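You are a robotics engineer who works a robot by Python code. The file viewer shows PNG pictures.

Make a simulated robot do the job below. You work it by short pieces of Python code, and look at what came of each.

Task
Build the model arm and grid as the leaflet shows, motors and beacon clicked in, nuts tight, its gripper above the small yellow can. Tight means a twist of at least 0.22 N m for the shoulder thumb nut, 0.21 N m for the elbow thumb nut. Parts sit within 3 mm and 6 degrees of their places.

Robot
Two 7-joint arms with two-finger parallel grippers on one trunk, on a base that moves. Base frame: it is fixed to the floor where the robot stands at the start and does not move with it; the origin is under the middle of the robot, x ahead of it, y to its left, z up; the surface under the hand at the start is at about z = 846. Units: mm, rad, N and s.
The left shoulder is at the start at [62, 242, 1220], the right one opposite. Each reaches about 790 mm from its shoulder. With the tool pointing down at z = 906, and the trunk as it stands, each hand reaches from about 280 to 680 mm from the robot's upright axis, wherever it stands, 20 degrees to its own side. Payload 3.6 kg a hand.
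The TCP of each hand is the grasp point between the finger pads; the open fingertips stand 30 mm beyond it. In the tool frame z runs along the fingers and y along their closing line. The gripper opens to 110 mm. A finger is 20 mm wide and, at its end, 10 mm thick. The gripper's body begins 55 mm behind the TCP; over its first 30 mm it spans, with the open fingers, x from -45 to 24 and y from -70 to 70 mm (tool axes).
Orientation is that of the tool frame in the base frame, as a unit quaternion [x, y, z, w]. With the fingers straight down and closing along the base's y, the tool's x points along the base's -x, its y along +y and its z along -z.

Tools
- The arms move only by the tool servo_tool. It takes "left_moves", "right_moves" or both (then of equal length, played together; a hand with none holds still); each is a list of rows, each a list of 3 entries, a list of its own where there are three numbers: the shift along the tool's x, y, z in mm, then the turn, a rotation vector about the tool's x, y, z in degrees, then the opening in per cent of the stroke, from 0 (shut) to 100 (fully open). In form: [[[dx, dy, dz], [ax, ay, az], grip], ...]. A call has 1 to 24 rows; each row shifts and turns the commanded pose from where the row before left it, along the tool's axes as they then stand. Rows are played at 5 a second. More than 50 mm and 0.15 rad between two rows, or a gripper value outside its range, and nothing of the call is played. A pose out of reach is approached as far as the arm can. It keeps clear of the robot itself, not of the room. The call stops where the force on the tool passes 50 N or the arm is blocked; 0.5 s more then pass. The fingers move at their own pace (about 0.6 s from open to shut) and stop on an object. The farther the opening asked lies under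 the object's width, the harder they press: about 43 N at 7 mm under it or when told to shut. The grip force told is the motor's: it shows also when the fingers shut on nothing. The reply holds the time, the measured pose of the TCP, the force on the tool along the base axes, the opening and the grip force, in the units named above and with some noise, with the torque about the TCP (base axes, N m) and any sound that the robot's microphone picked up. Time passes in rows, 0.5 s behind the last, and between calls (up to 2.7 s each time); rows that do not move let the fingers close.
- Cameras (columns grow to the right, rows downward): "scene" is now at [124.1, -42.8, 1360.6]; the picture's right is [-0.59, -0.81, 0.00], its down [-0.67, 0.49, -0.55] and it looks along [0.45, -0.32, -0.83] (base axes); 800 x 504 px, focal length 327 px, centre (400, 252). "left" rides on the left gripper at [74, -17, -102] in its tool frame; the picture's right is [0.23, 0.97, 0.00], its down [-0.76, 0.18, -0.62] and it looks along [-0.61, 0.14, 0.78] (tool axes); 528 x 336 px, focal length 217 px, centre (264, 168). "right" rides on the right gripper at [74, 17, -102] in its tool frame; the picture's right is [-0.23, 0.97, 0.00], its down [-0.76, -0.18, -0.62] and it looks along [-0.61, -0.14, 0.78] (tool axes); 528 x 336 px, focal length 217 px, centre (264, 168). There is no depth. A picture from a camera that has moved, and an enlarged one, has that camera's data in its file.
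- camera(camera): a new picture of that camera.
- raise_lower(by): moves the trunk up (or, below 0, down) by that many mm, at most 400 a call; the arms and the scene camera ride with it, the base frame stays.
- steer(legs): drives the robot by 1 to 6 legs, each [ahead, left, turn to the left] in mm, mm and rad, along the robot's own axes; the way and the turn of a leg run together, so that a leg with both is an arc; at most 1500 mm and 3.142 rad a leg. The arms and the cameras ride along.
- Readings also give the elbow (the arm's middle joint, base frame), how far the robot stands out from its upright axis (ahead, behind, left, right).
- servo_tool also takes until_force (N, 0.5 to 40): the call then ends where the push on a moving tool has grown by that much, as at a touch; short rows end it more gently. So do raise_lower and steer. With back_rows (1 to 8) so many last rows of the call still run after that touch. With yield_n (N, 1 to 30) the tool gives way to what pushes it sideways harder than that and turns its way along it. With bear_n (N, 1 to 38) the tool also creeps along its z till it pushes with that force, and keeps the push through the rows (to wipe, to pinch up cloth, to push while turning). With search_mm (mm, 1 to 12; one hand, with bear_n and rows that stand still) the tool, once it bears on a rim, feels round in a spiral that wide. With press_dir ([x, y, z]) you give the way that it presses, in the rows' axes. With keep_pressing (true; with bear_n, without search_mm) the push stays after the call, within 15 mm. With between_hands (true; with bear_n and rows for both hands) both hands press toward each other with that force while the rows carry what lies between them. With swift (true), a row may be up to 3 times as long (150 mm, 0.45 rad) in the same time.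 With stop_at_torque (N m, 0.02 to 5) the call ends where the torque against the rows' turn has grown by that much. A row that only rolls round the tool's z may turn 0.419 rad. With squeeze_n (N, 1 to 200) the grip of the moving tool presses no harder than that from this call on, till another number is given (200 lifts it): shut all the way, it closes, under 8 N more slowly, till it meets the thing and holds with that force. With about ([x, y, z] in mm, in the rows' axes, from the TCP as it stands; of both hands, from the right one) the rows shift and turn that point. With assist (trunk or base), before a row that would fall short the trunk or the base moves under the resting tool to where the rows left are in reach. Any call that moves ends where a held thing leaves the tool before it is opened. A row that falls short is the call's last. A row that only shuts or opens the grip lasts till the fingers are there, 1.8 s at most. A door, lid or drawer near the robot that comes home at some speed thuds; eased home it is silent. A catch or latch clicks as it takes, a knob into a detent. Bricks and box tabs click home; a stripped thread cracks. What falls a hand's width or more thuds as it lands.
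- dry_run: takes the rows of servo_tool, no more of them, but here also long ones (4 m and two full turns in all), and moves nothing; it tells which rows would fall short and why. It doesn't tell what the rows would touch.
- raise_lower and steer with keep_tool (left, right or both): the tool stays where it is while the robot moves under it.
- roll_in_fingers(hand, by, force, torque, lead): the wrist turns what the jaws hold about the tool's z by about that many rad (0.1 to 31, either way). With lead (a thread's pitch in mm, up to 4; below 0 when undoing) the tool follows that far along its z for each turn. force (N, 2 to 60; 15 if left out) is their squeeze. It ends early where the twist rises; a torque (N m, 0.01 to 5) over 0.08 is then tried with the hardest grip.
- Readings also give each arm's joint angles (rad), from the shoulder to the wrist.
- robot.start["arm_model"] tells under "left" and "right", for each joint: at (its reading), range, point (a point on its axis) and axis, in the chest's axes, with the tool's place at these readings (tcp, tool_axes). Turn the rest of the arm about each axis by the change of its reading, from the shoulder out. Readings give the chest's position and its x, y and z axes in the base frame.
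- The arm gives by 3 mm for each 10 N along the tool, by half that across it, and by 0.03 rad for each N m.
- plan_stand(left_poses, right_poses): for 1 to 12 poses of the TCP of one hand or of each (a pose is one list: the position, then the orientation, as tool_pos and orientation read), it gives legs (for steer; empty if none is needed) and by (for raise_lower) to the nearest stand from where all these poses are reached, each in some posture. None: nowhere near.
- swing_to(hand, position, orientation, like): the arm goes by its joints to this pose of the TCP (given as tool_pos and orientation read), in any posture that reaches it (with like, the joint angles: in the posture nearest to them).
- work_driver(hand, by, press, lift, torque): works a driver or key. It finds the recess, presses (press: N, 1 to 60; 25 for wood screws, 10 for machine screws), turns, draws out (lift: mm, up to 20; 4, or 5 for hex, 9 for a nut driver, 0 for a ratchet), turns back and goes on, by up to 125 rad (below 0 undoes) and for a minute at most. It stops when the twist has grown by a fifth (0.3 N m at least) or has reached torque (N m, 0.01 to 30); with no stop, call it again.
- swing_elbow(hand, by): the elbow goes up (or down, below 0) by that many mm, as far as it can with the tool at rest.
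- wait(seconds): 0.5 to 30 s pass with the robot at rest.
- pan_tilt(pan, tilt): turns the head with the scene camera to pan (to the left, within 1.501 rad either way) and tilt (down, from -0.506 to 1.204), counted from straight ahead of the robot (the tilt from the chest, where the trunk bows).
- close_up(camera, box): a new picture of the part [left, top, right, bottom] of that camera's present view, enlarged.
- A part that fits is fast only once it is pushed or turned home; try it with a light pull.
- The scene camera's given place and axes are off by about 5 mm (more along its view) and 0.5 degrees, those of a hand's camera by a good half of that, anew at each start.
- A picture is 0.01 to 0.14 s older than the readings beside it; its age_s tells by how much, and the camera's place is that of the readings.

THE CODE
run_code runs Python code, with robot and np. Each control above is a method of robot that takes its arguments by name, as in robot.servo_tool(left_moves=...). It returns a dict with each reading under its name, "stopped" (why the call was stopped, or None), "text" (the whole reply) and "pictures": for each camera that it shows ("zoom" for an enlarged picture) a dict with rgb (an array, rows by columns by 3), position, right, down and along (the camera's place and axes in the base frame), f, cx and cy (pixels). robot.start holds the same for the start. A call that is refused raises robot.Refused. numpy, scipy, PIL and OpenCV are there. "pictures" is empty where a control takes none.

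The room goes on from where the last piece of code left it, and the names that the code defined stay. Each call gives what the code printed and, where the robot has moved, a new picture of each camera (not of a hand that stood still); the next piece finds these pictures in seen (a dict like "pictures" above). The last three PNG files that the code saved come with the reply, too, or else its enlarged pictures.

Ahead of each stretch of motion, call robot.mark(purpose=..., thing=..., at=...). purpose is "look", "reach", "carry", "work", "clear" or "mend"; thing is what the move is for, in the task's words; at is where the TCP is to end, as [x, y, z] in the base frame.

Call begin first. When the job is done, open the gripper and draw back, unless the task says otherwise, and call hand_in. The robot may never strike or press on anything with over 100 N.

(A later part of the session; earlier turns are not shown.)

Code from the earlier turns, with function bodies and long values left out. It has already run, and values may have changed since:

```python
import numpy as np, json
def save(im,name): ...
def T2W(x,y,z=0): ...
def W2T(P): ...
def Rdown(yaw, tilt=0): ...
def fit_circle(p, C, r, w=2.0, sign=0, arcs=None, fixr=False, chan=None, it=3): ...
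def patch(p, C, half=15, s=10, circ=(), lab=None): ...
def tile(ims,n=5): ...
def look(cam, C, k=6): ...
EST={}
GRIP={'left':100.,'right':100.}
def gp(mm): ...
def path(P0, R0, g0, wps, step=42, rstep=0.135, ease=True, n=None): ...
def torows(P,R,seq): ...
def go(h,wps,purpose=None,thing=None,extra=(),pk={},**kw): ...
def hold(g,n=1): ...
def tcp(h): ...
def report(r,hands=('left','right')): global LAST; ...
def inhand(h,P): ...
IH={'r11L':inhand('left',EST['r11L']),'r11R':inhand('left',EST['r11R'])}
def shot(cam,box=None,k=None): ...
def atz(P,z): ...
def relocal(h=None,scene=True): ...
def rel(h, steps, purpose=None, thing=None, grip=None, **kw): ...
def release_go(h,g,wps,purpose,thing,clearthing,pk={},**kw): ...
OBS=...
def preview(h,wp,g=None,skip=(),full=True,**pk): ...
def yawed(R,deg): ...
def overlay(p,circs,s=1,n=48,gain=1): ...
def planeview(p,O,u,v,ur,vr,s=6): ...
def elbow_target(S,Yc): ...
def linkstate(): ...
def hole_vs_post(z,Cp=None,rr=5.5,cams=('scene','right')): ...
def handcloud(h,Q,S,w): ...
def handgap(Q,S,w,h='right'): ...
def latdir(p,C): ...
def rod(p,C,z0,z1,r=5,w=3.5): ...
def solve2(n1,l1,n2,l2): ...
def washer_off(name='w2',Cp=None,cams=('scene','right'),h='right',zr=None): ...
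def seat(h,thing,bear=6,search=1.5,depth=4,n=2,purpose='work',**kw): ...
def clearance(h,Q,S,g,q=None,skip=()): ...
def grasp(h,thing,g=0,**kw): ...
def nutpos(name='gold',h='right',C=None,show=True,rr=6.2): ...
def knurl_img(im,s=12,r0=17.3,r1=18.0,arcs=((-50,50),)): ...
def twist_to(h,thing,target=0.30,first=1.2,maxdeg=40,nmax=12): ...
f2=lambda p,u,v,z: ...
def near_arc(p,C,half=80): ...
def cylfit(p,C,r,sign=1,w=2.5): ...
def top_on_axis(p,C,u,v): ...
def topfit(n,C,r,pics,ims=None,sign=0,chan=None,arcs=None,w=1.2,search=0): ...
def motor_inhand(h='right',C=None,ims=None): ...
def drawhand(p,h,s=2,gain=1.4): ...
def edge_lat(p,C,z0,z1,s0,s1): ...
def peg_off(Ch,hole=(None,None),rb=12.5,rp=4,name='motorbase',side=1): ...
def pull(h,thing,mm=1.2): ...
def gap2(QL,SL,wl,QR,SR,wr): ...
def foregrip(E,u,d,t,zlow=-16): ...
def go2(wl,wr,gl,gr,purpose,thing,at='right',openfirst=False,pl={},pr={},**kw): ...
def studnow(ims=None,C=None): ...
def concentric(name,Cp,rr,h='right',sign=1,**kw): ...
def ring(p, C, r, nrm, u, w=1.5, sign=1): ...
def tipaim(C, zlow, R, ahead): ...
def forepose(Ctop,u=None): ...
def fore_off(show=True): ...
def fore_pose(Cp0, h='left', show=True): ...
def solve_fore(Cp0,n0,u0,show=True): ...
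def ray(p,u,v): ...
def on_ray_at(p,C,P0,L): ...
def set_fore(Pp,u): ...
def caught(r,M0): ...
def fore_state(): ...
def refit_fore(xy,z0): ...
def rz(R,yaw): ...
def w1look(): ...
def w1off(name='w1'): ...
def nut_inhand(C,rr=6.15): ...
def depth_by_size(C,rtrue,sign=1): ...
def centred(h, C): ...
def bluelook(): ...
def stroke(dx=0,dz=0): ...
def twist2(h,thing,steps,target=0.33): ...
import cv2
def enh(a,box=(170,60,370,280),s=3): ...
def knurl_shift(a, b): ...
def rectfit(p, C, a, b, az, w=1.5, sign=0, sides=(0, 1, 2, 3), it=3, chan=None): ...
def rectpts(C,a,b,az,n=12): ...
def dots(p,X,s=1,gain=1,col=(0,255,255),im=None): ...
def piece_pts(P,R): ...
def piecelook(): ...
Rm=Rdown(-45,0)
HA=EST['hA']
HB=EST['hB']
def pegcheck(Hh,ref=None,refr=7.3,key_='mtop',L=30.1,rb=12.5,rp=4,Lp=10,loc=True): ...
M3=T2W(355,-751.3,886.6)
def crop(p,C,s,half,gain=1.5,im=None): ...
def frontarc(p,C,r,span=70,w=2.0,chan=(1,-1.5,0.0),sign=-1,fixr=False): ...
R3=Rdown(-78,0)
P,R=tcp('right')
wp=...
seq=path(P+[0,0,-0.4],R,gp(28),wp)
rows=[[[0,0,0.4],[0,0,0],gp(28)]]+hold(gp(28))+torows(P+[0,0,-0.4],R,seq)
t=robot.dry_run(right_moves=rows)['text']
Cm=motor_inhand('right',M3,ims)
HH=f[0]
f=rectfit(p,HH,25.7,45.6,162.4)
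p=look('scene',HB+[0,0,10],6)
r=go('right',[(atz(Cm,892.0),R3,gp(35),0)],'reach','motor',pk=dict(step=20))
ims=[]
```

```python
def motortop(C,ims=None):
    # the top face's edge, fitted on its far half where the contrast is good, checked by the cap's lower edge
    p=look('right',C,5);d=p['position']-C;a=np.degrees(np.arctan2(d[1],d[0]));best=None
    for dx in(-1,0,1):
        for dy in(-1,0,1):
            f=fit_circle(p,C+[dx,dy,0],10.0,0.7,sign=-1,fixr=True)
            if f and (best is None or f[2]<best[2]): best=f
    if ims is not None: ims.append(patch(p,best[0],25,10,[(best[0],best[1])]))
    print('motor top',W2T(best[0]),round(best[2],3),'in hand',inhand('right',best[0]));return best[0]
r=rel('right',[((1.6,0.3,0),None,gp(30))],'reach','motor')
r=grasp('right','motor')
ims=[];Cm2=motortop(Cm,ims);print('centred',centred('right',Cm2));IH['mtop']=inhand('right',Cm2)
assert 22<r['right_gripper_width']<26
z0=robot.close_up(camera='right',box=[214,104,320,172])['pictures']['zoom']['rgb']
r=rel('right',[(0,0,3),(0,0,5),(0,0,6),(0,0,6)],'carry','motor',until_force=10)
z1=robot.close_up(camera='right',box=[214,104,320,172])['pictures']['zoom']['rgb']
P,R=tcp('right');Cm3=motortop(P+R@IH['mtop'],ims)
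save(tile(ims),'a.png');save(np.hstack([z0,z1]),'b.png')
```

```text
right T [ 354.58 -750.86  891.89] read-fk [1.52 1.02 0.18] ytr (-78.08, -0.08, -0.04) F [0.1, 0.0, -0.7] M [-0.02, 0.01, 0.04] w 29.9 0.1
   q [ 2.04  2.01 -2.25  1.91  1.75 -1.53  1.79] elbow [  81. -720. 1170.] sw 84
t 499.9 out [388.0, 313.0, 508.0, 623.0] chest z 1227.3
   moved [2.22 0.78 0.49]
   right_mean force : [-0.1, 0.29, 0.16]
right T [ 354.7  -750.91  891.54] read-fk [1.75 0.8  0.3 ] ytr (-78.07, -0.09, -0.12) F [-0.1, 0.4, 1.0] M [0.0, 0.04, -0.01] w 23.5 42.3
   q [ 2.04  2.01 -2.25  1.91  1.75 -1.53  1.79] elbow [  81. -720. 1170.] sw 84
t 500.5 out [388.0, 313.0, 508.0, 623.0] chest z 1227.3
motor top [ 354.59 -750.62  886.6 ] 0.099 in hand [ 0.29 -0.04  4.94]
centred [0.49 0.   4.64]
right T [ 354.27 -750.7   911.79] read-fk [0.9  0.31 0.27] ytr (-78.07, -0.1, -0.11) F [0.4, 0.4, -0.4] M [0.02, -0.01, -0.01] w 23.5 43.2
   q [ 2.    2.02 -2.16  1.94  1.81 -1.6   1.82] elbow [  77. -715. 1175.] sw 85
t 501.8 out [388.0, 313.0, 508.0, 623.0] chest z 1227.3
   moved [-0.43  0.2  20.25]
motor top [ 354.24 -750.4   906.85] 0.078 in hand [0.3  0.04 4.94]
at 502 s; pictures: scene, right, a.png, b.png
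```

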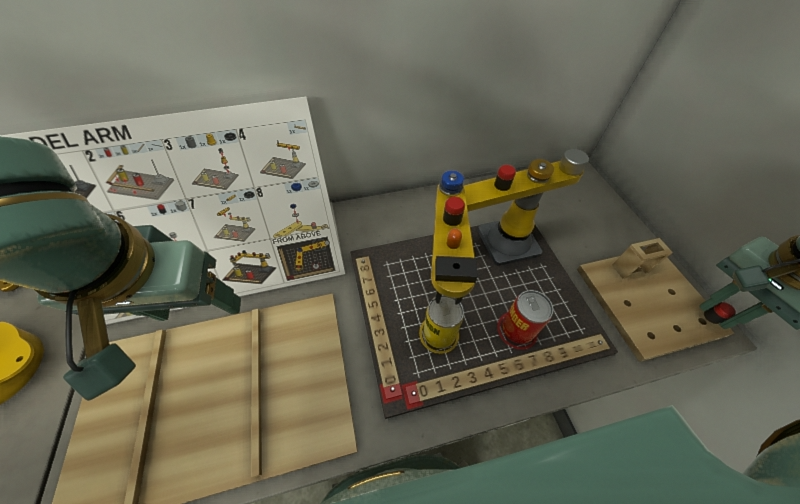

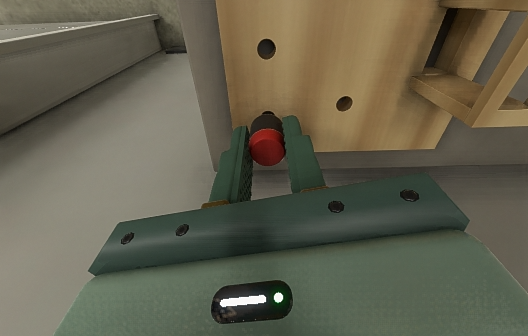

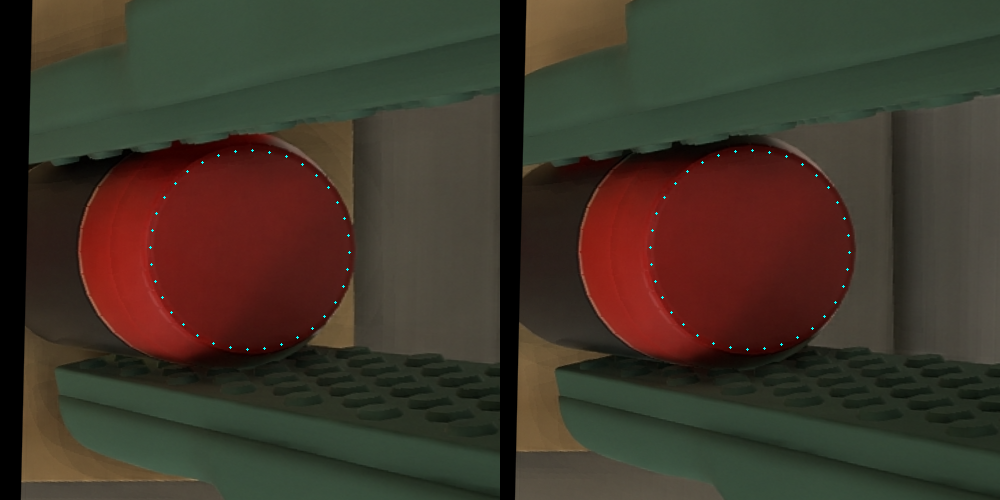

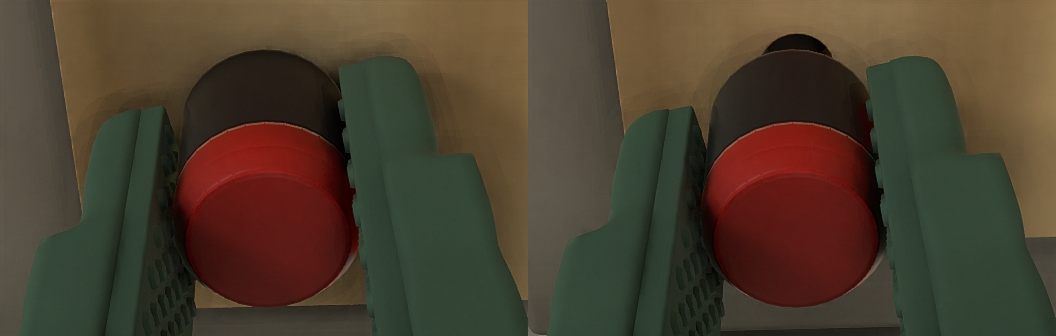

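```python
OBS.pop('m3',None);IH['mtop']=np.array([0.4,0,4.8]);IH['mpeg']=IH['mtop']+[0,0,40.1]
Q=HH+[0,0,4.5]-Rm@IH['mpeg'];print(W2T(Q))
wp=[(T2W(364,-732,968),None,None,35),(T2W(442,-570,1055),Rdown(-58,0),None,70),(T2W(452,-400,1122),Rm,None,55),(Q+T2W(0.5,-4,9),None,None,7),(Q,Rm,None,0)]
preview('right',wp)
seq=path(P,R,GRIP['right'],wp);ok='every row' in robot.dry_run(right_moves=torows(P,R,seq))['text']
if ok: r=go('right',wp,'carry','motor')
```

```text
[ 441.34 -317.57 1104.8 ]
[ 358. -744.  933.] [ 1.97  2.02 -2.08  1.99  1.86 -1.68  1.88] 0.0 [  76. -719. 1179.] 29 ('wristjoint', 'right wall')
[ 368. -724.  968.] [ 1.94  2.   -1.96  2.07  1.96 -1.79  2.  ] 0.0 [  80. -722. 1188.] 34 ('elbow', 'right wall')
[ 383. -692.  989.] [ 1.92  1.94 -1.9   2.15  2.03 -1.85  2.09] 0.0 [  96. -728. 1195.] 28 ('elbow', 'right wall')
[ 399. -659. 1007.] [ 1.91  1.86 -1.85  2.22  2.09 -1.9   2.18] 0.0 [ 120. -734. 1203.] 22 ('elbow', 'right wall')
[ 415. -625. 1025.] [ 1.91  1.77 -1.81  2.27  2.16 -1.94  2.26] 0.0 [ 149. -739. 1211.] 17 ('elbow', 'right wall')
[ 429. -590. 1043.] [ 1.92  1.66 -1.77  2.31  2.23 -1.97  2.35] 0.0 [ 182. -740. 1220.] 16 ('elbow', 'right wall')
[ 439. -554. 1060.] [ 1.94  1.54 -1.73  2.34  2.3  -2.    2.45] 0.0 [ 217. -738. 1230.] 18 ('elbow', 'right wall')
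[ 445. -516. 1076.] [ 1.97  1.42 -1.71  2.37  2.37 -2.01  2.55] 0.0 [ 253. -732. 1242.] 24 ('elbow', 'right wall')
[ 447. -478. 1091.] [ 2.    1.29 -1.69  2.38  2.43 -2.    2.64] 0.0 [ 290. -719. 1257.] 37 ('elbow', 'right wall')
[ 450. -439. 1106.] [ 2.03  1.15 -1.67  2.38  2.48 -1.98  2.72] 0.0 [ 326. -700. 1275.] 56 ('elbow', 'right wall')
[ 450. -399. 1117.] [ 2.05  1.   -1.65  2.36  2.5  -1.94  2.77] 0.0 [ 361. -674. 1292.] 55 ('finger', 'head0')
[ 447. -358. 1118.] [ 2.05  0.85 -1.64  2.35  2.49 -1.88  2.87] 0.0 [ 394. -642. 1305.] 32 ('finger', 'head0')
[ 443. -327. 1114.] [ 2.05  0.73 -1.64  2.33  2.46 -1.83  2.94] 0.0 [ 416. -615. 1312.] 25 ('finger', 'beaconB')
[ 441. -318. 1105.] [ 2.02  0.7  -1.65  2.33  2.42 -1.81  2.96] 0.0 [ 424. -606. 1308.] 19 ('finger', 'head0')
14 every row is in reach
right T [ 441.39 -317.84 1102.83] read-fk [ 0.89 -0.24  0.68] ytr (-44.72, 0.26, -0.03) F [0.8, 0.2, 0.1] M [0.03, -0.01, -0.02] w 23.5 43.2
   q [ 2.18  0.69 -1.79  2.34  2.42 -1.67  2.86] elbow [ 414. -602. 1334.] sw 73
t 505.1 out [388.0, 313.0, 509.0, 484.0] chest z 1220.6
   off aim [ 0.05 -0.27 -1.97] [-0.23 -0.13  0.28]
at 505 s; pictures: scene, right
```

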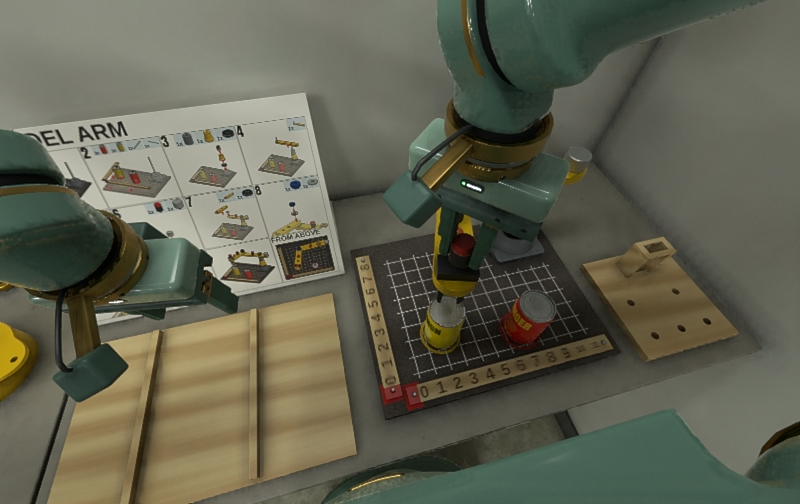

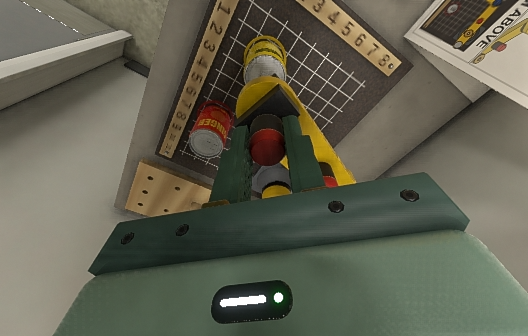

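```python
def headcheck():
    tip,pS,pR=pegcheck(HH)
    P,R=tcp('right');base=P+R@(IH['mtop']+[0,0,30.1])
    pR=look('right',HH+T2W(-8,6,0),4);pS=look('scene',HH+[0,0,6],6)
    ims=[]
    for p,s in((pR,2),(pS,1.6)):
        im=overlay(p,[(base,12.4),(HH,4.35,(0,255,0))],s=s,gain=2.2);ims.append(dots(p,rectpts(HH,25.75,45.9,162.86,20),s=s,col=(255,0,0),im=im))
    save(ims[0],'b.png');save(ims[1],'a.png');return tip
tip=headcheck()
```

```text
scene 53 pts; dp [ 0.16 -0.56  0.53] [-0.04 -0.01  0.  ] rms 0.24
right 31 pts; dp [ 0.02  0.04 -0.27] [ 0.01 -0.05  0.03] rms 0.28
tip by pose [ 441.08 -317.64 1058.16] tip - hole [ 0.02 -0.35  2.76]  by hand camera ref [ 0.02 -0.35  2.76]
at 505 s; pictures: b.png, a.png
```

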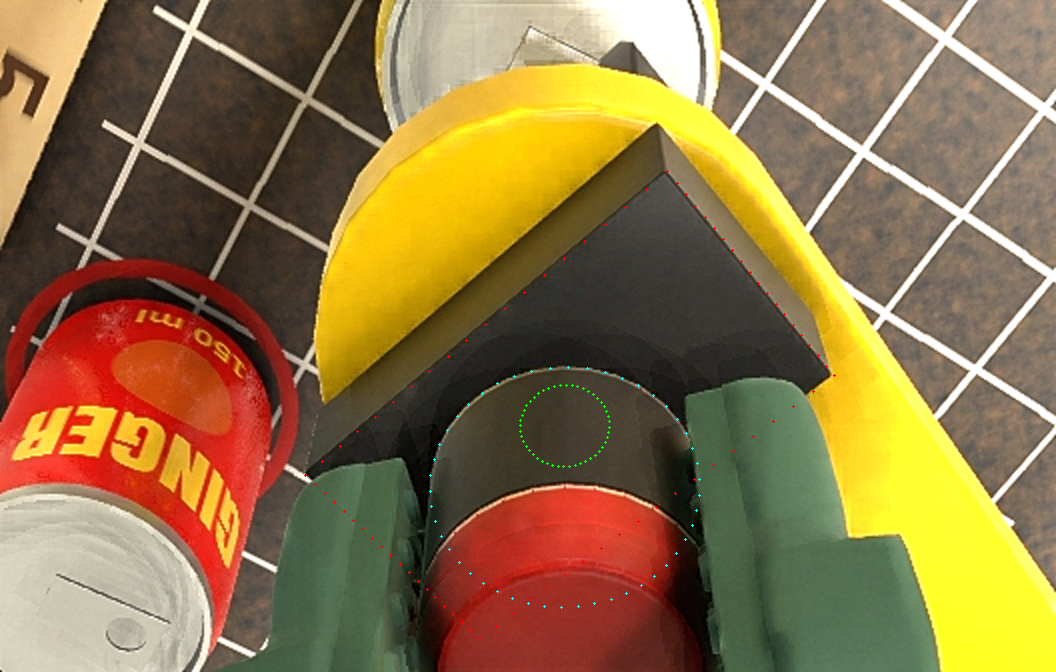

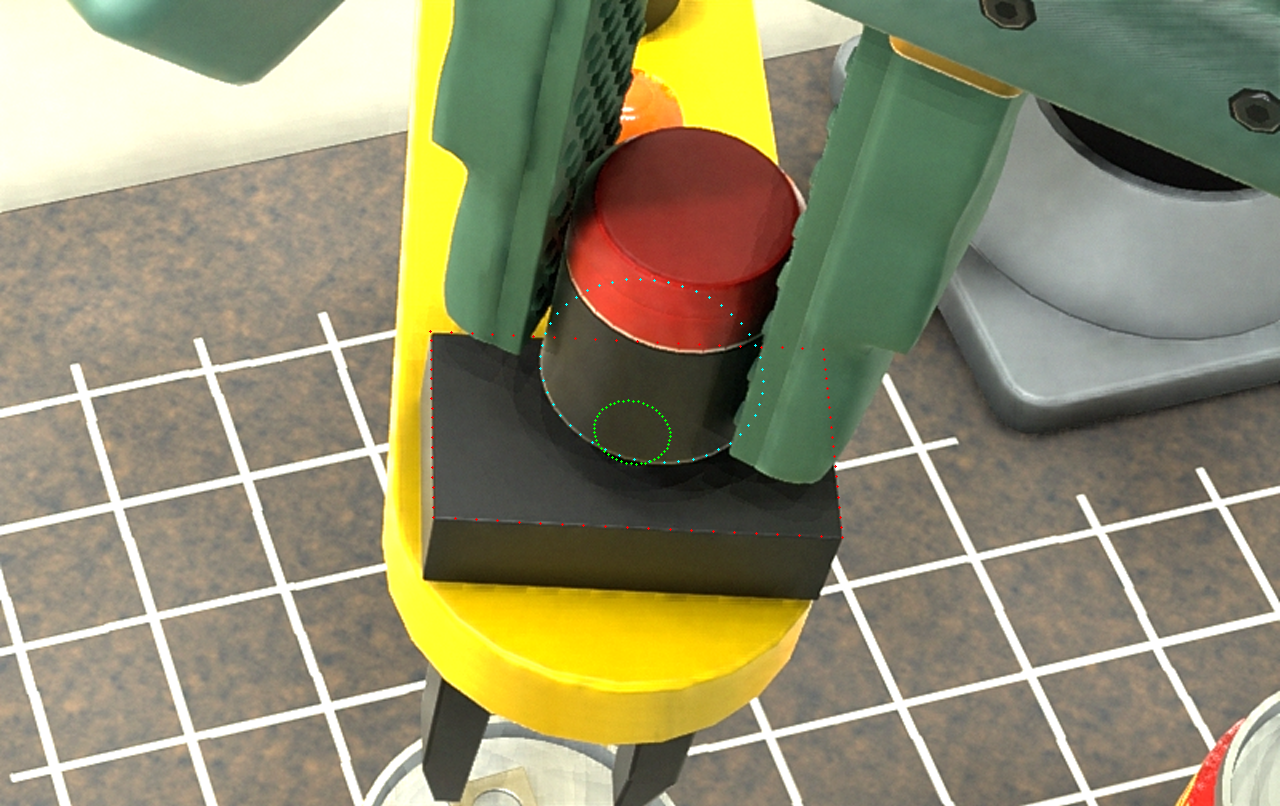

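```python
r=rel('right',[(-0.15,0.2,-0.8),(0,0.1,-0.6),(0,0,0)],'carry','motor');tip=headcheck()
```

```text
right T [ 439.58 -316.81 1100.9 ] read-fk [ 0.18  0.61 -0.5 ] ytr (-44.79, 0.2, 0.02) F [-0.1, -0.8, -0.3] M [-0.03, 0.01, 0.02] w 23.5 42.9
   q [ 2.21  0.68 -1.83  2.34  2.4  -1.62  2.84] elbow [ 411. -598. 1346.] sw 71
t 506.1 out [388.0, 313.0, 509.0, 483.0] chest z 1221.6
   moved [-1.67  0.95 -2.16]
scene 54 pts; dp [ 0.27 -0.4   0.3 ] [-0.03 -0.01  0.  ] rms 0.23
right 31 pts; dp [ 0.36  0.36 -0.41] [-0.02  0.02  0.01] rms 0.28
tip by pose [ 439.83 -316.47 1056.58] tip - hole [-1.23  0.82  1.18]  by hand camera ref [-1.23  0.82  1.18]
at 506 s; pictures: scene, b.png, a.png
```

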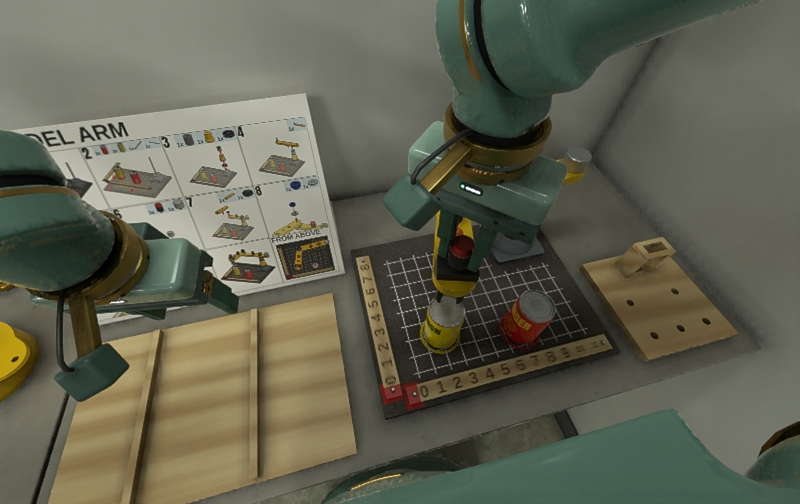

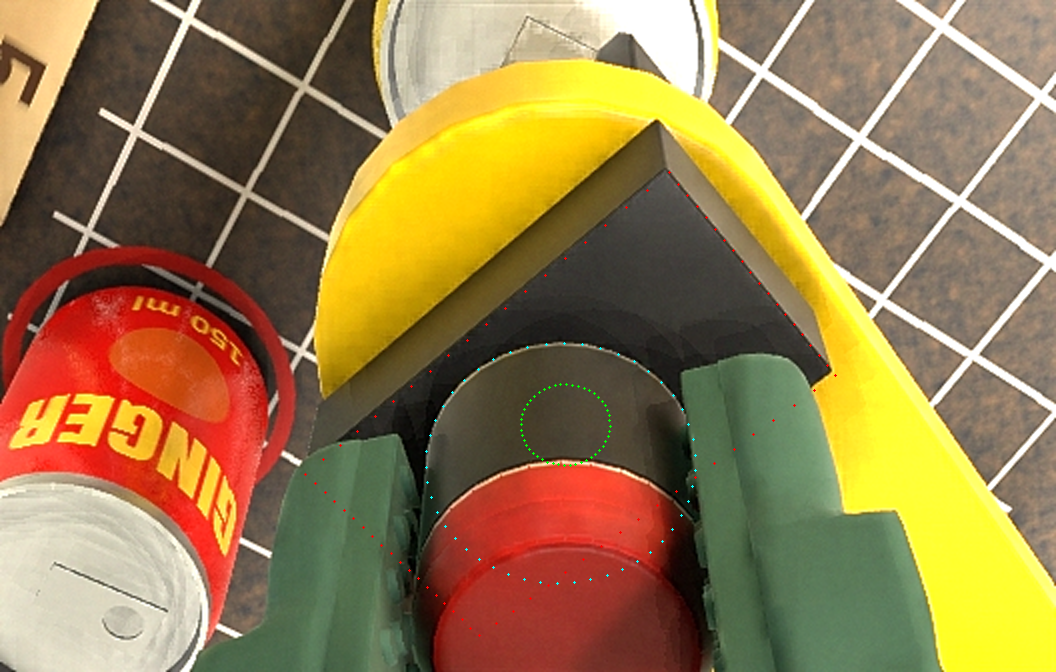

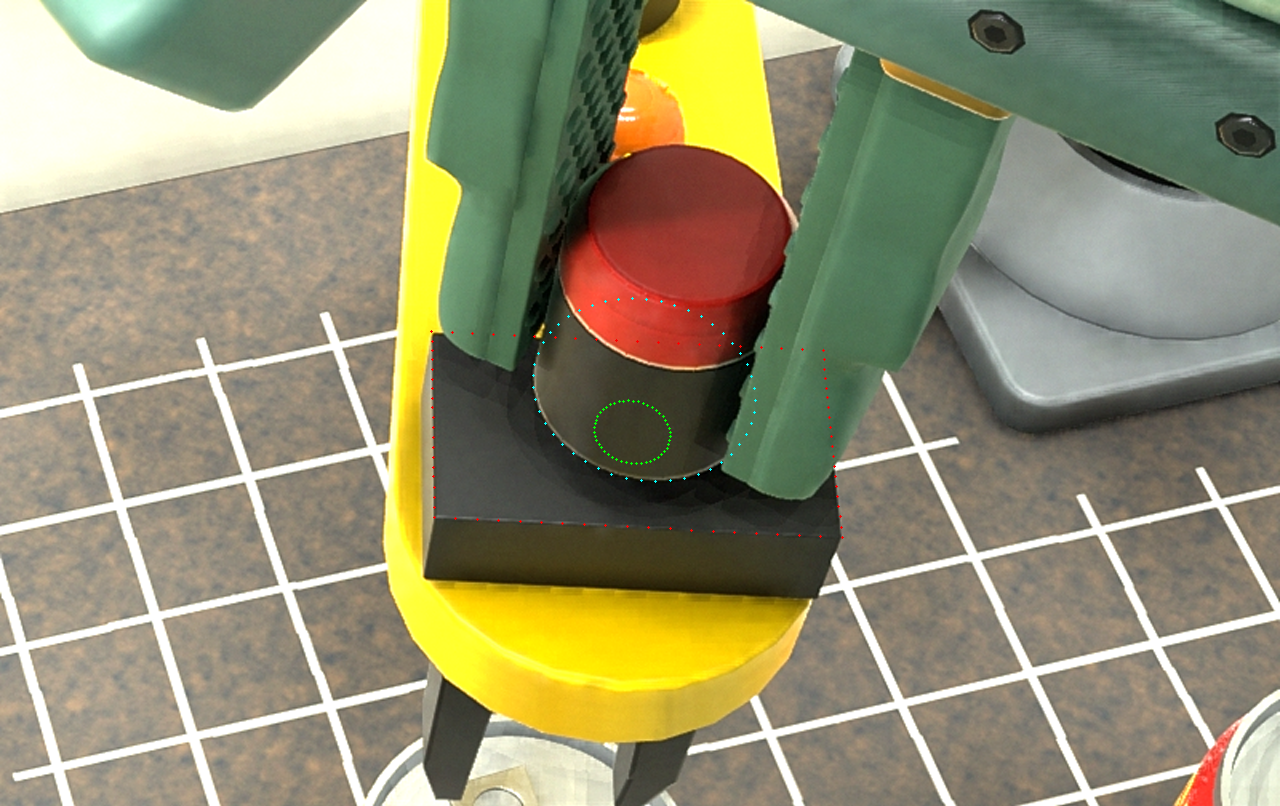

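```python
r=rel('right',[(0.9,-0.8,0),(0,0,-0.8),(0,0,-1.5),(0,0,-2),(0,0,-2.5),(0,0,-2),(0,0,-1.5),(0,0,-1.2),(0,0,-1.2),(0,0,-1.2),(0,0,-1.2),(0,0,-1.2)],'work','motor',until_force=8)
tip=headcheck()
```

```text
STOPPED: stopped in row 11 (right hand): the force on the tool changed by as much as was asked; the commanded pose now lies on the row's line, as far along as the tool got
   heard : snap
   stopped in row 11 (right hand) : the force on the tool changed by as much as was asked; the commanded pose now lies on the row's line, as far along as the tool got
right T [ 441.3  -316.83 1090.99] read-fk [ 0.41  0.61 -0.66] ytr (-44.78, 0.15, -0.09) F [-1.1, 0.2, 1.8] M [0.03, 0.08, -0.01] w 23.5 42.6
   q [ 2.19  0.67 -1.85  2.34  2.36 -1.6   2.84] elbow [ 417. -601. 1338.] sw 71
t 508.8 out [388.0, 313.0, 509.0, 482.0] chest z 1221.6
   moved [  1.35  -0.18 -10.49]
scene 54 pts; dp [ 0.32 -0.37  0.1 ] [-0.03 -0.01  0.  ] rms 0.23
right 32 pts; dp [ 0.47  0.13 -0.65] [0.02 0.04 0.04] rms 0.28
tip by pose [ 441.38 -316.07 1046.66] tip - hole [ 0.32  1.22 -8.74]  by hand camera ref [ 0.32  1.22 -8.74]
at 509 s; pictures: scene, right, b.png, a.png
```

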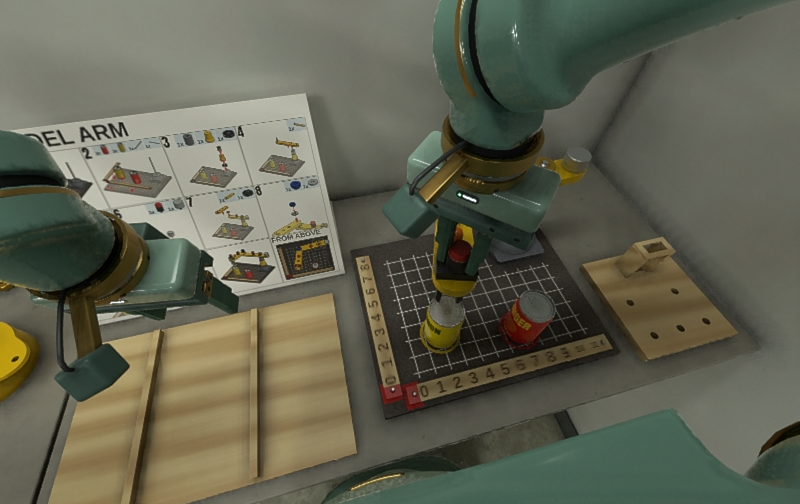

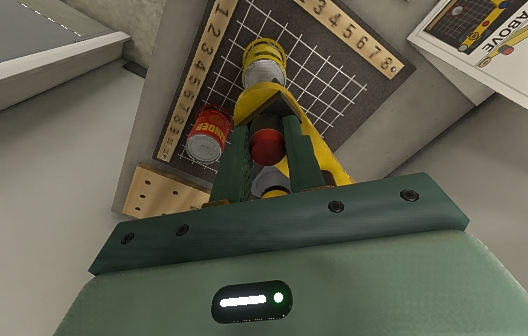

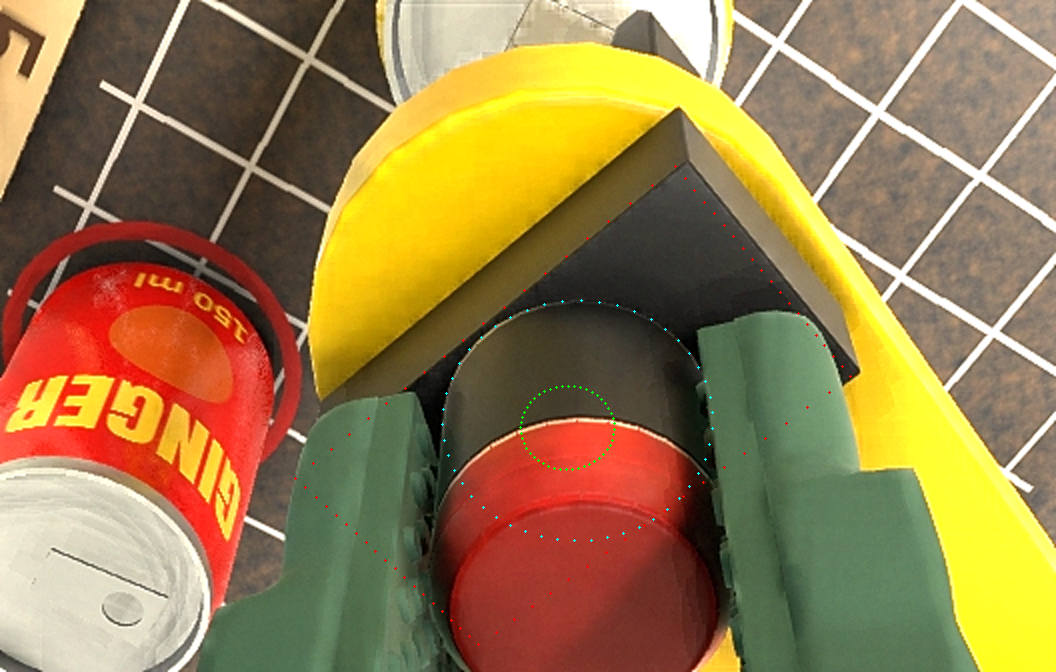

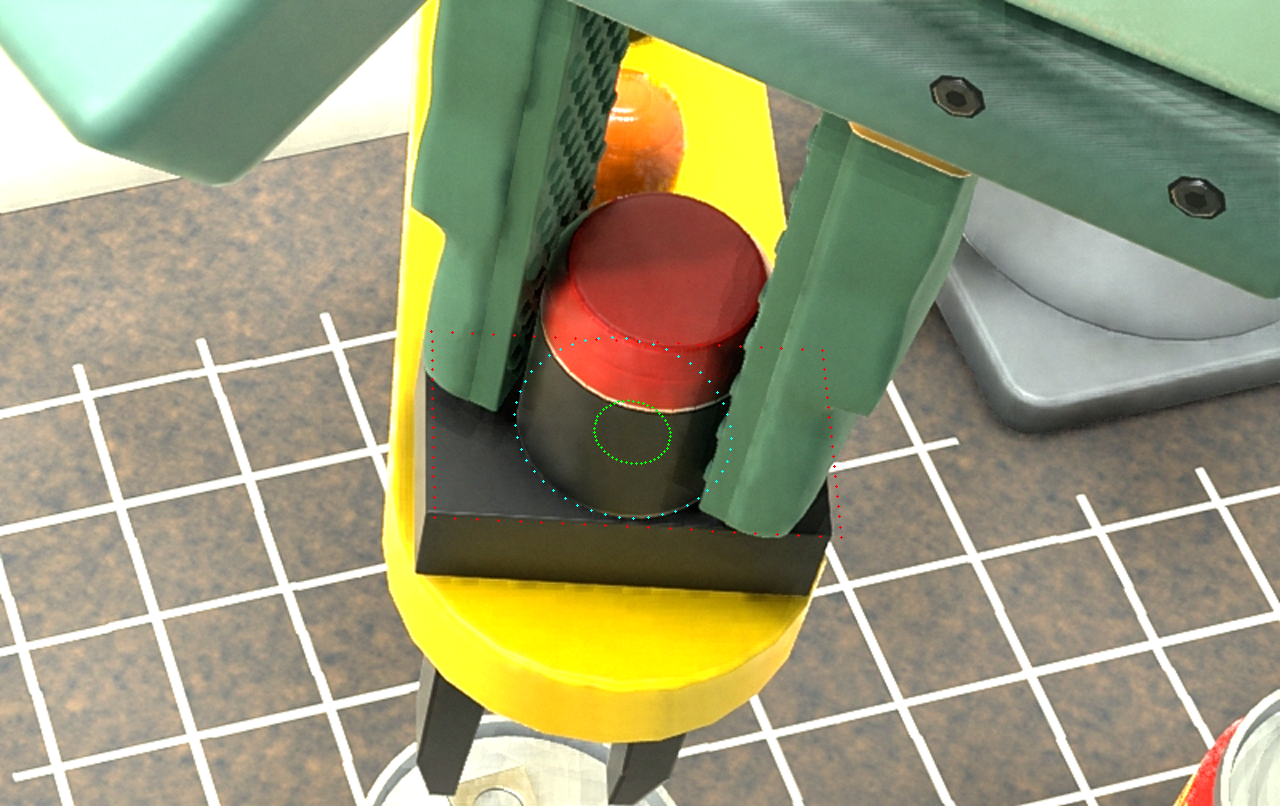

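```python
zs0=look('scene',HH-[0,0,12],6);zr0=robot.close_up(camera='right',box=[214,74,320,142])['pictures']['zoom']['rgb']
r=rel('right',[(0,-0.2,1.0),(0,-0.2,0.8),(0,-0.2,0.8),(0,0,0),(0,0,0)],'work','motor',until_force=4)
zs1=look('scene',HH-[0,0,12],6);zr1=robot.close_up(camera='right',box=[214,74,320,142])['pictures']['zoom']['rgb']
g=lambda a:np.clip(a.astype(float)*1.9,0,255).astype(np.uint8)
save(np.hstack([g(zs0['rgb']),g(zs1['rgb'])]),'a.png');save(np.hstack([g(zr0),g(zr1)]),'b.png')
```

```text
right_mean force : [-0.42, 0.17, -1.22]
right T [ 441.13 -316.48 1092.49] read-fk [ 0.06  0.42 -0.76] ytr (-44.78, 0.22, -0.1) F [-0.6, -0.4, -0.5] M [0.0, 0.01, 0.01] w 23.5 42.7
   q [ 2.19  0.67 -1.84  2.34  2.37 -1.61  2.84] elbow [ 417. -599. 1339.] sw 71
t 509.9 out [388.0, 313.0, 509.0, 482.0] chest z 1221.6
   moved [-0.47 -0.23  0.93]
at 510 s; pictures: scene, a.png, b.png
```

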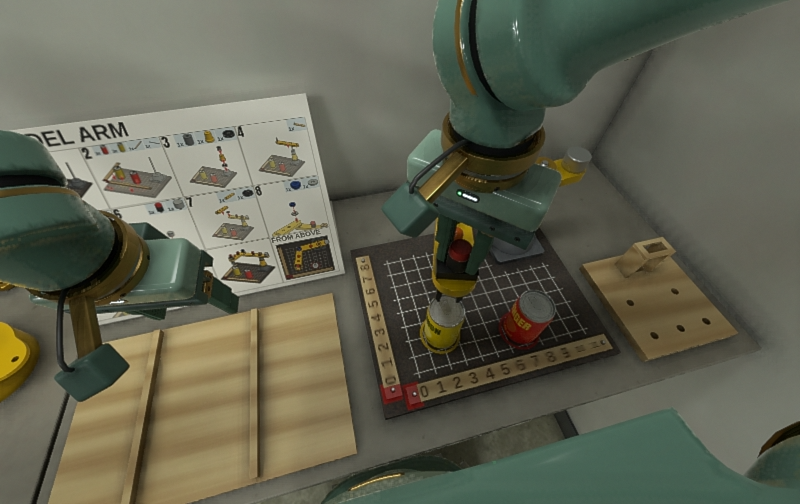

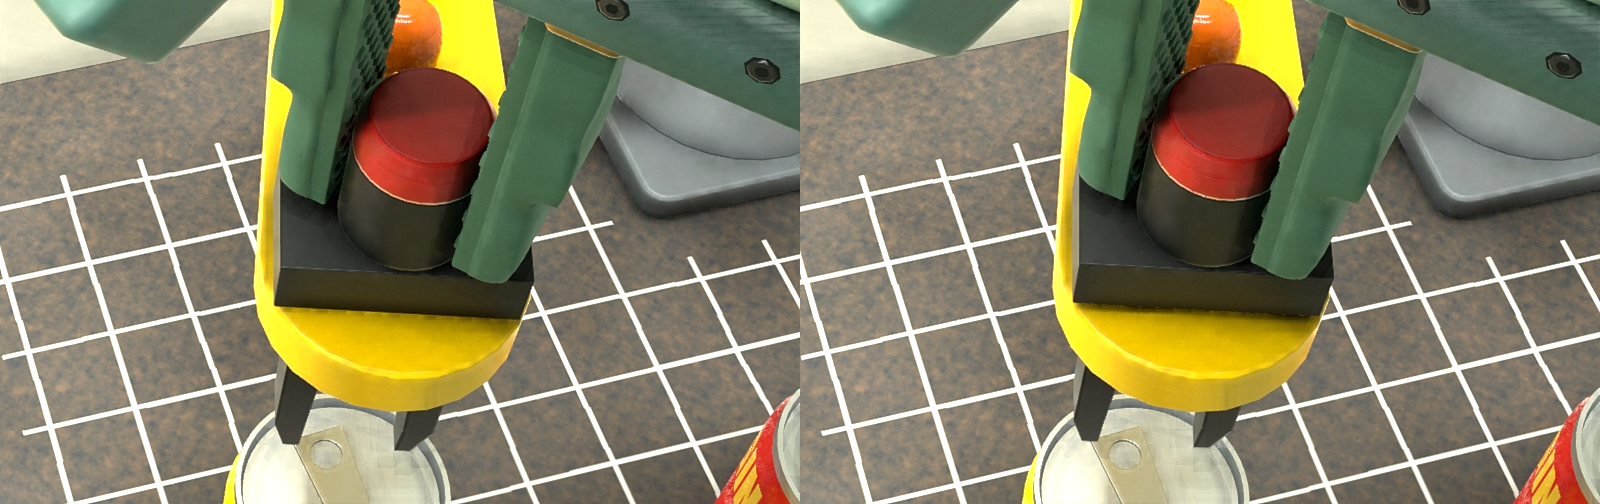

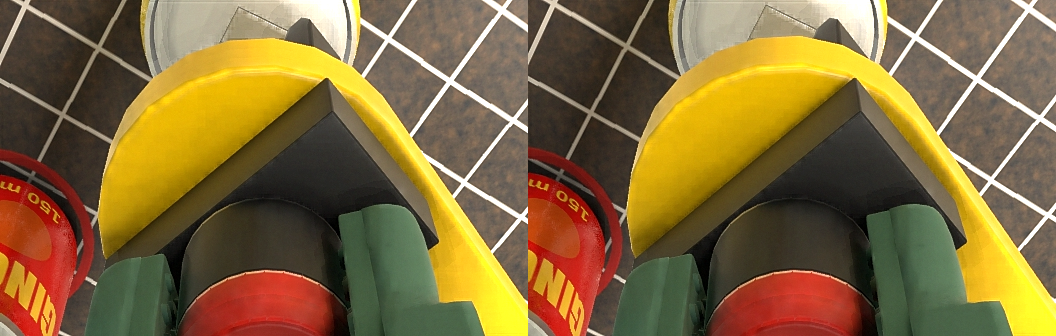

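```python
r=rel('right',[(-0.4,-0.7,-0.2),(-0.1,-0.2,-0.6),(0,0,-0.7),(0,0,-0.7),(0,0,-0.5),(0,0,0),(0,0,0)],'carry','gripper',until_force=5)
tip=headcheck()
```

```text
right_mean force : [-0.47, 0.69, 0.88]
right T [ 440.93 -317.53 1091.35] read-fk [0.91 0.48 0.42] ytr (-44.78, 0.13, 0.01) F [0.5, 1.3, 1.6] M [0.04, 0.03, -0.01] w 23.5 43.0
   q [ 2.19  0.68 -1.85  2.35  2.36 -1.6   2.84] elbow [ 415. -599. 1336.] sw 71
t 511.5 out [388.0, 313.0, 509.0, 483.0] chest z 1221.6
   moved [-0.19 -1.05 -1.15]
scene 53 pts; dp [ 0.31 -0.36  0.08] [-0.03 -0.01  0.  ] rms 0.24
right 29 pts; dp [ 0.2   0.11 -0.37] [0.   0.01 0.02] rms 0.28
tip by pose [ 440.84 -317.07 1046.8 ] tip - hole [-0.21  0.22 -8.6 ]  by hand camera ref [-0.21  0.22 -8.6 ]
at 512 s; pictures: scene, b.png, a.png
```

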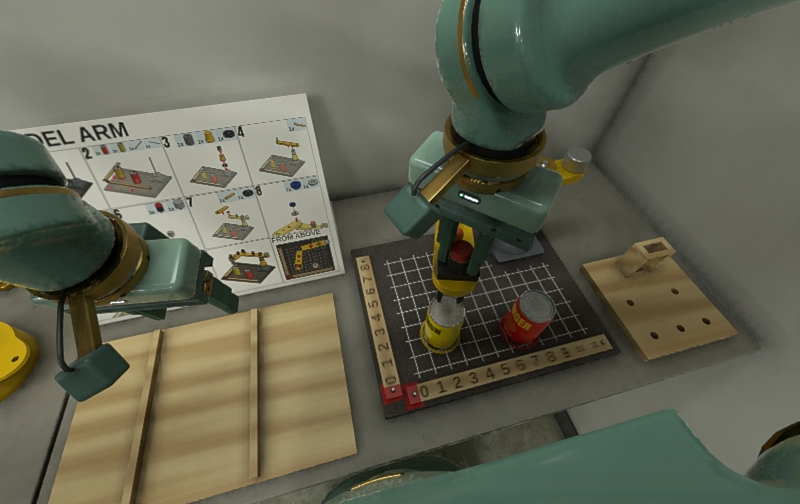

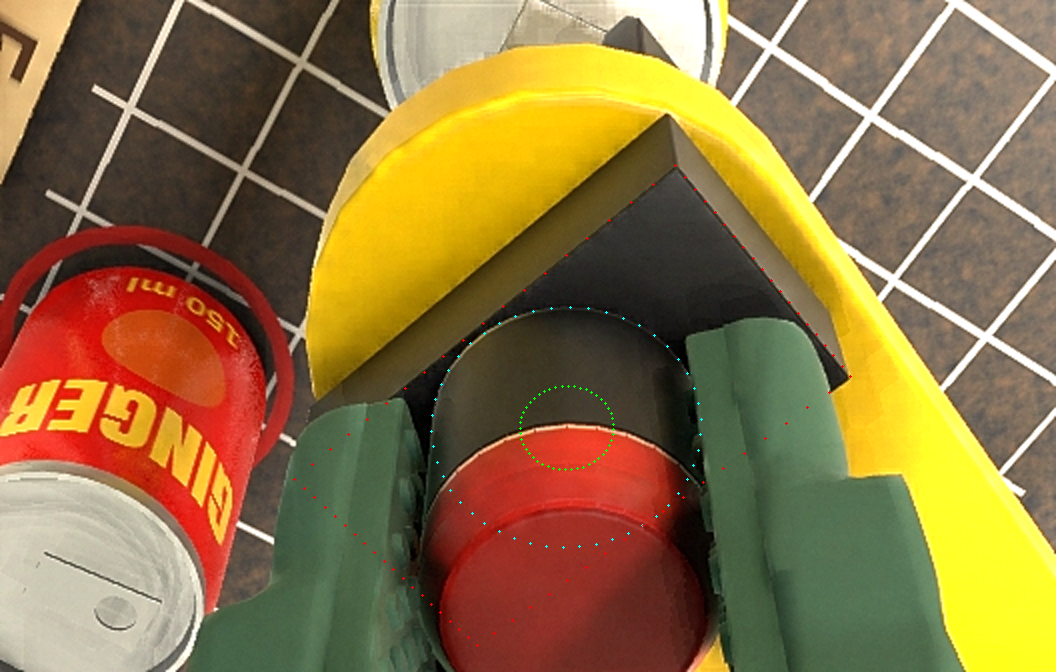

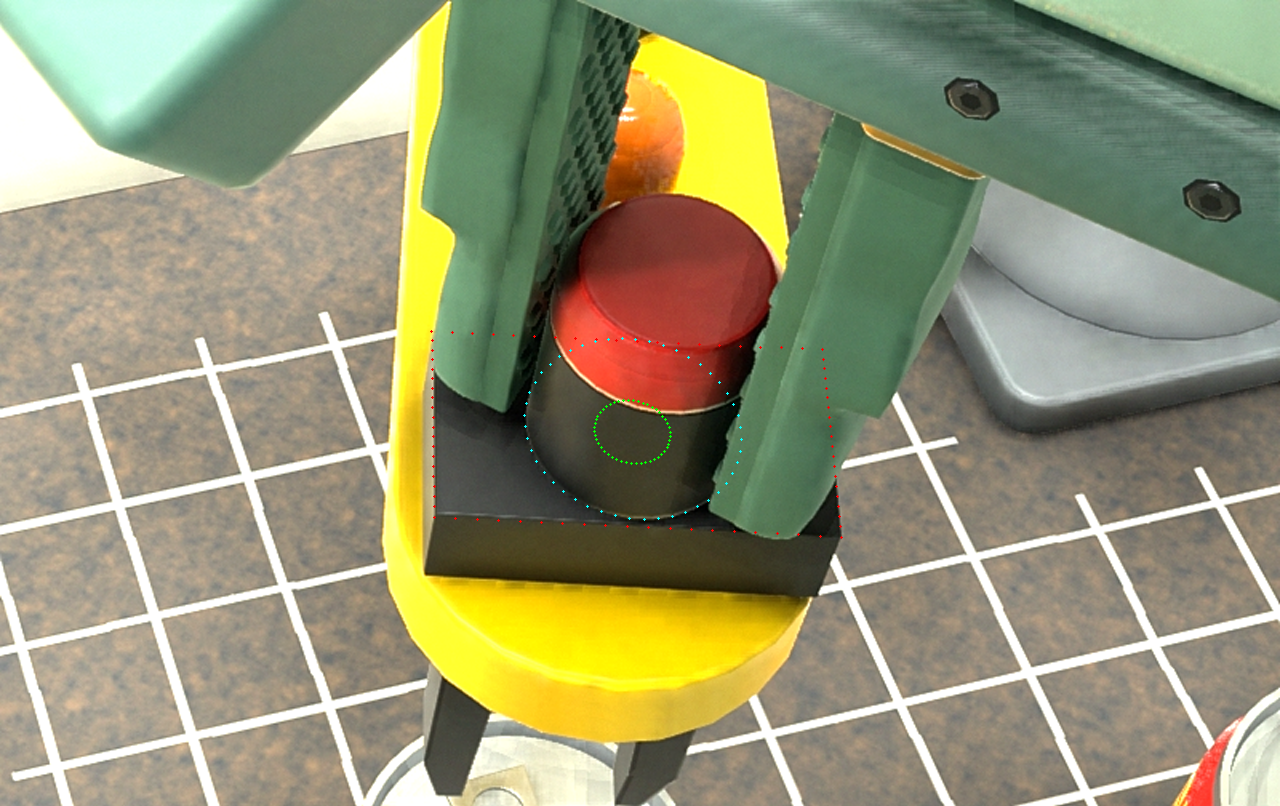

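```python
h_=W2T(HH);OBS['motorH']=(h_[0],h_[1],12.5,1086.5,1055)
P,R=tcp('right')
wp=[(P+[0,0,44],R,gp(40),16),(T2W(452,-410,1132),None,gp(50),50),(T2W(440,-620,1085),Rdown(-30,0),gp(60),0)]
preview('right',wp,g=gp(38))
seq=path(P,R,gp(38),wp);ok='every row' in robot.dry_run(right_moves=torows(P,R,seq))['text']
if ok: r=release_go('right',gp(38),wp,'clear','motor','motor')
```

```text
[ 441. -317. 1114.] [ 2.25  0.68 -1.82  2.33  2.45 -1.64  2.82] 0.0 [ 407. -601. 1351.] 7 ('finger', 'motorH')
[ 444. -341. 1135.] [ 2.3   0.77 -1.82  2.32  2.54 -1.71  2.76] 0.0 [ 385. -623. 1355.] 18 ('finger', 'motorH')
[ 448. -381. 1133.] [ 2.31  0.91 -1.85  2.34  2.55 -1.78  2.69] 0.0 [ 360. -656. 1338.] 33 ('finger', 'motorH')
[ 450. -421. 1128.] [ 2.32  1.06 -1.88  2.35  2.55 -1.86  2.6 ] 0.0 [ 331. -685. 1317.] 62 ('finger', 'beaconB')
[ 449. -460. 1121.] [ 2.31  1.2  -1.9   2.36  2.54 -1.95  2.48] 0.0 [ 300. -707. 1293.] 49 ('elbow', 'right wall')
[ 447. -499. 1112.] [ 2.31  1.34 -1.92  2.35  2.53 -2.04  2.35] 0.0 [ 267. -724. 1268.] 32 ('elbow', 'right wall')
[ 445. -538. 1103.] [ 2.3   1.47 -1.92  2.32  2.52 -2.12  2.21] 0.0 [ 237. -734. 1246.] 22 ('elbow', 'right wall')
[ 442. -577. 1095.] [ 2.29  1.57 -1.93  2.27  2.5  -2.19  2.06] 0.0 [ 209. -738. 1226.] 18 ('elbow', 'right wall')
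[ 441. -606. 1088.] [ 2.29  1.64 -1.93  2.22  2.48 -2.23  1.93] 0.0 [ 192. -739. 1214.] 17 ('elbow', 'right wall')
[ 440. -620. 1085.] [ 2.29  1.67 -1.94  2.19  2.47 -2.25  1.87] 0.0 [ 185. -739. 1209.] 17 ('elbow', 'right wall')
10 every row is in reach
right T [ 439.69 -620.62 1086.59] read-fk [ 0.46 -0.14 -0.23] ytr (-29.97, 0.07, -0.08) F [0.0, 0.5, 0.1] M [-0.01, 0.0, 0.02] w 62.7 0.1
   q [ 2.26  1.67 -1.9   2.19  2.48 -2.25  1.87] elbow [ 186. -738. 1208.] sw 100
t 514.6 out [388.0, 313.0, 509.0, 620.0] chest z 1221.6
   off aim [-0.31 -0.62  1.59] [-0.11 -0.01  0.03]
at 515 s; pictures: scene, right
```

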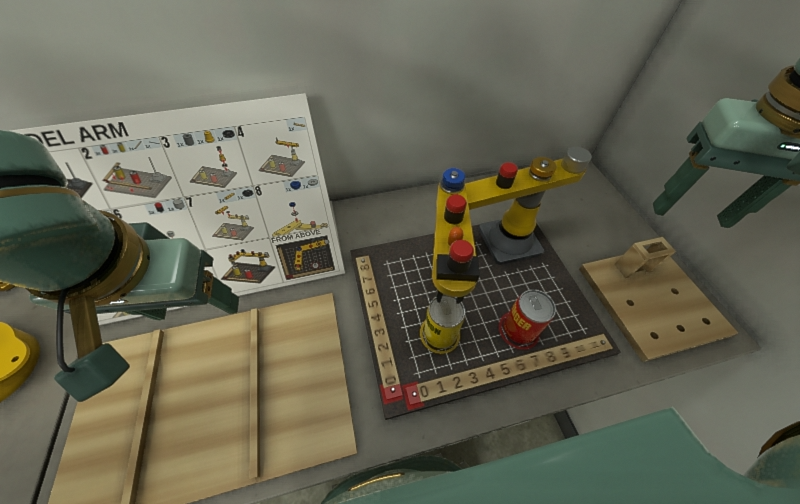

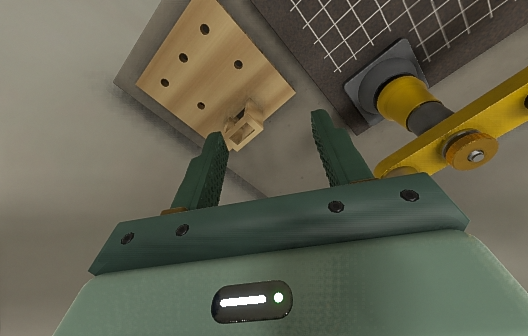

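```python
relocal()
m=shot('scene',[345,135,625,425],5);save(np.clip(m['rgb']*1.35,0,255).astype(np.uint8),'a.png');print(m['rgb'].shape)
b=robot.close_up(camera='scene',box=[205,222,339,306])['pictures']['zoom']['rgb'];save(np.clip(cv2.resize(b,None,fx=2,fy=2,interpolation=cv2.INTER_CUBIC)*1.3,0,255).astype(np.uint8),'b.png')
ims=[]
def best(p,C,r,sign,chan=None,arcs=None,w=0.8):
    b=None
    for dx in(-1,0,1):
        for dy in(-1,0,1):
            f=fit_circle(p,C+[dx,dy,0],r,w,sign=sign,fixr=True,chan=chan,arcs=arcs)
            if f and (b is None or f[2]<b[2]): b=f
    return b
for n,C,rr,sg in(('head motor top',HH+[0,0,30.9],10.0,0),('forearm motor top',HA+[0,0,30.6],10.0,0),('link motor top',T2W(582.5,-446.8,1050.3),10.0,0),('stud',T2W(574.4,-359.2,1065.1),3.95,0)):
    p=look('scene',C,6);f=best(p,C,rr,sg);print(n,W2T(f[0]),round(f[2],2));ims.append(patch(p,f[0],18,10,[(f[0],f[1])],n))
p=look('scene',HH,6);f=rectfit(p,HH,25.75,45.9,162.9,sides=(0,1,3));print('head',W2T(f[0]),np.round(f[1:],2));ims.append(patch(p,f[0],30,6,[],'head'))
print([k for k in EST],OBS['ycan'],OBS['rcan'])
save(tile(ims,5),'t.png')
```

```text
scene 56 pts; dp [ 0.22 -0.45  0.13] [-0.04 -0.01  0.  ] rms 0.23
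(1450, 1400, 3)
head motor top [ 441.4  -317.57 1086.3 ] 0.1
forearm motor top [ 518.92 -341.42 1072.6 ] 0.11
link motor top [ 583.28 -447.15 1050.3 ] 0.17
stud [ 574.52 -359.24 1065.1 ] 0.04
head [ 441.54 -316.92 1055.4 ] [ 25.75  47.18 162.41   0.03]
['r11L', 'r11R', 'r8L', 'r8R', 'foreP', 'upM', 'upP', 'upC', 'foreA', 'foreB', 'blue', 'gold', 'bw1', 'w1', 'cw', 'motor1', 'motor2', 'motor3', 'spacer', 'cone', 'pinBL', 'pinFR', 'pinA', 'pinB', 'stud', 'grip', 'beacon', 'postTop', 'postBase', 'ycan', 'rcan', 'bwBig', 'w2', 'upCnow', 'goldnow', 'upMnow', 'w2now', 'm1_base', 'm2_base', 'm3_base', 'cw_base', 'beacon_base', 'trayhole', 'hA', 'hB', 'hhead'] (441, -319, 26.5, 939.2) (417, -446, 26.5, 939.2)
at 515 s; pictures: a.png, b.png, t.png
```

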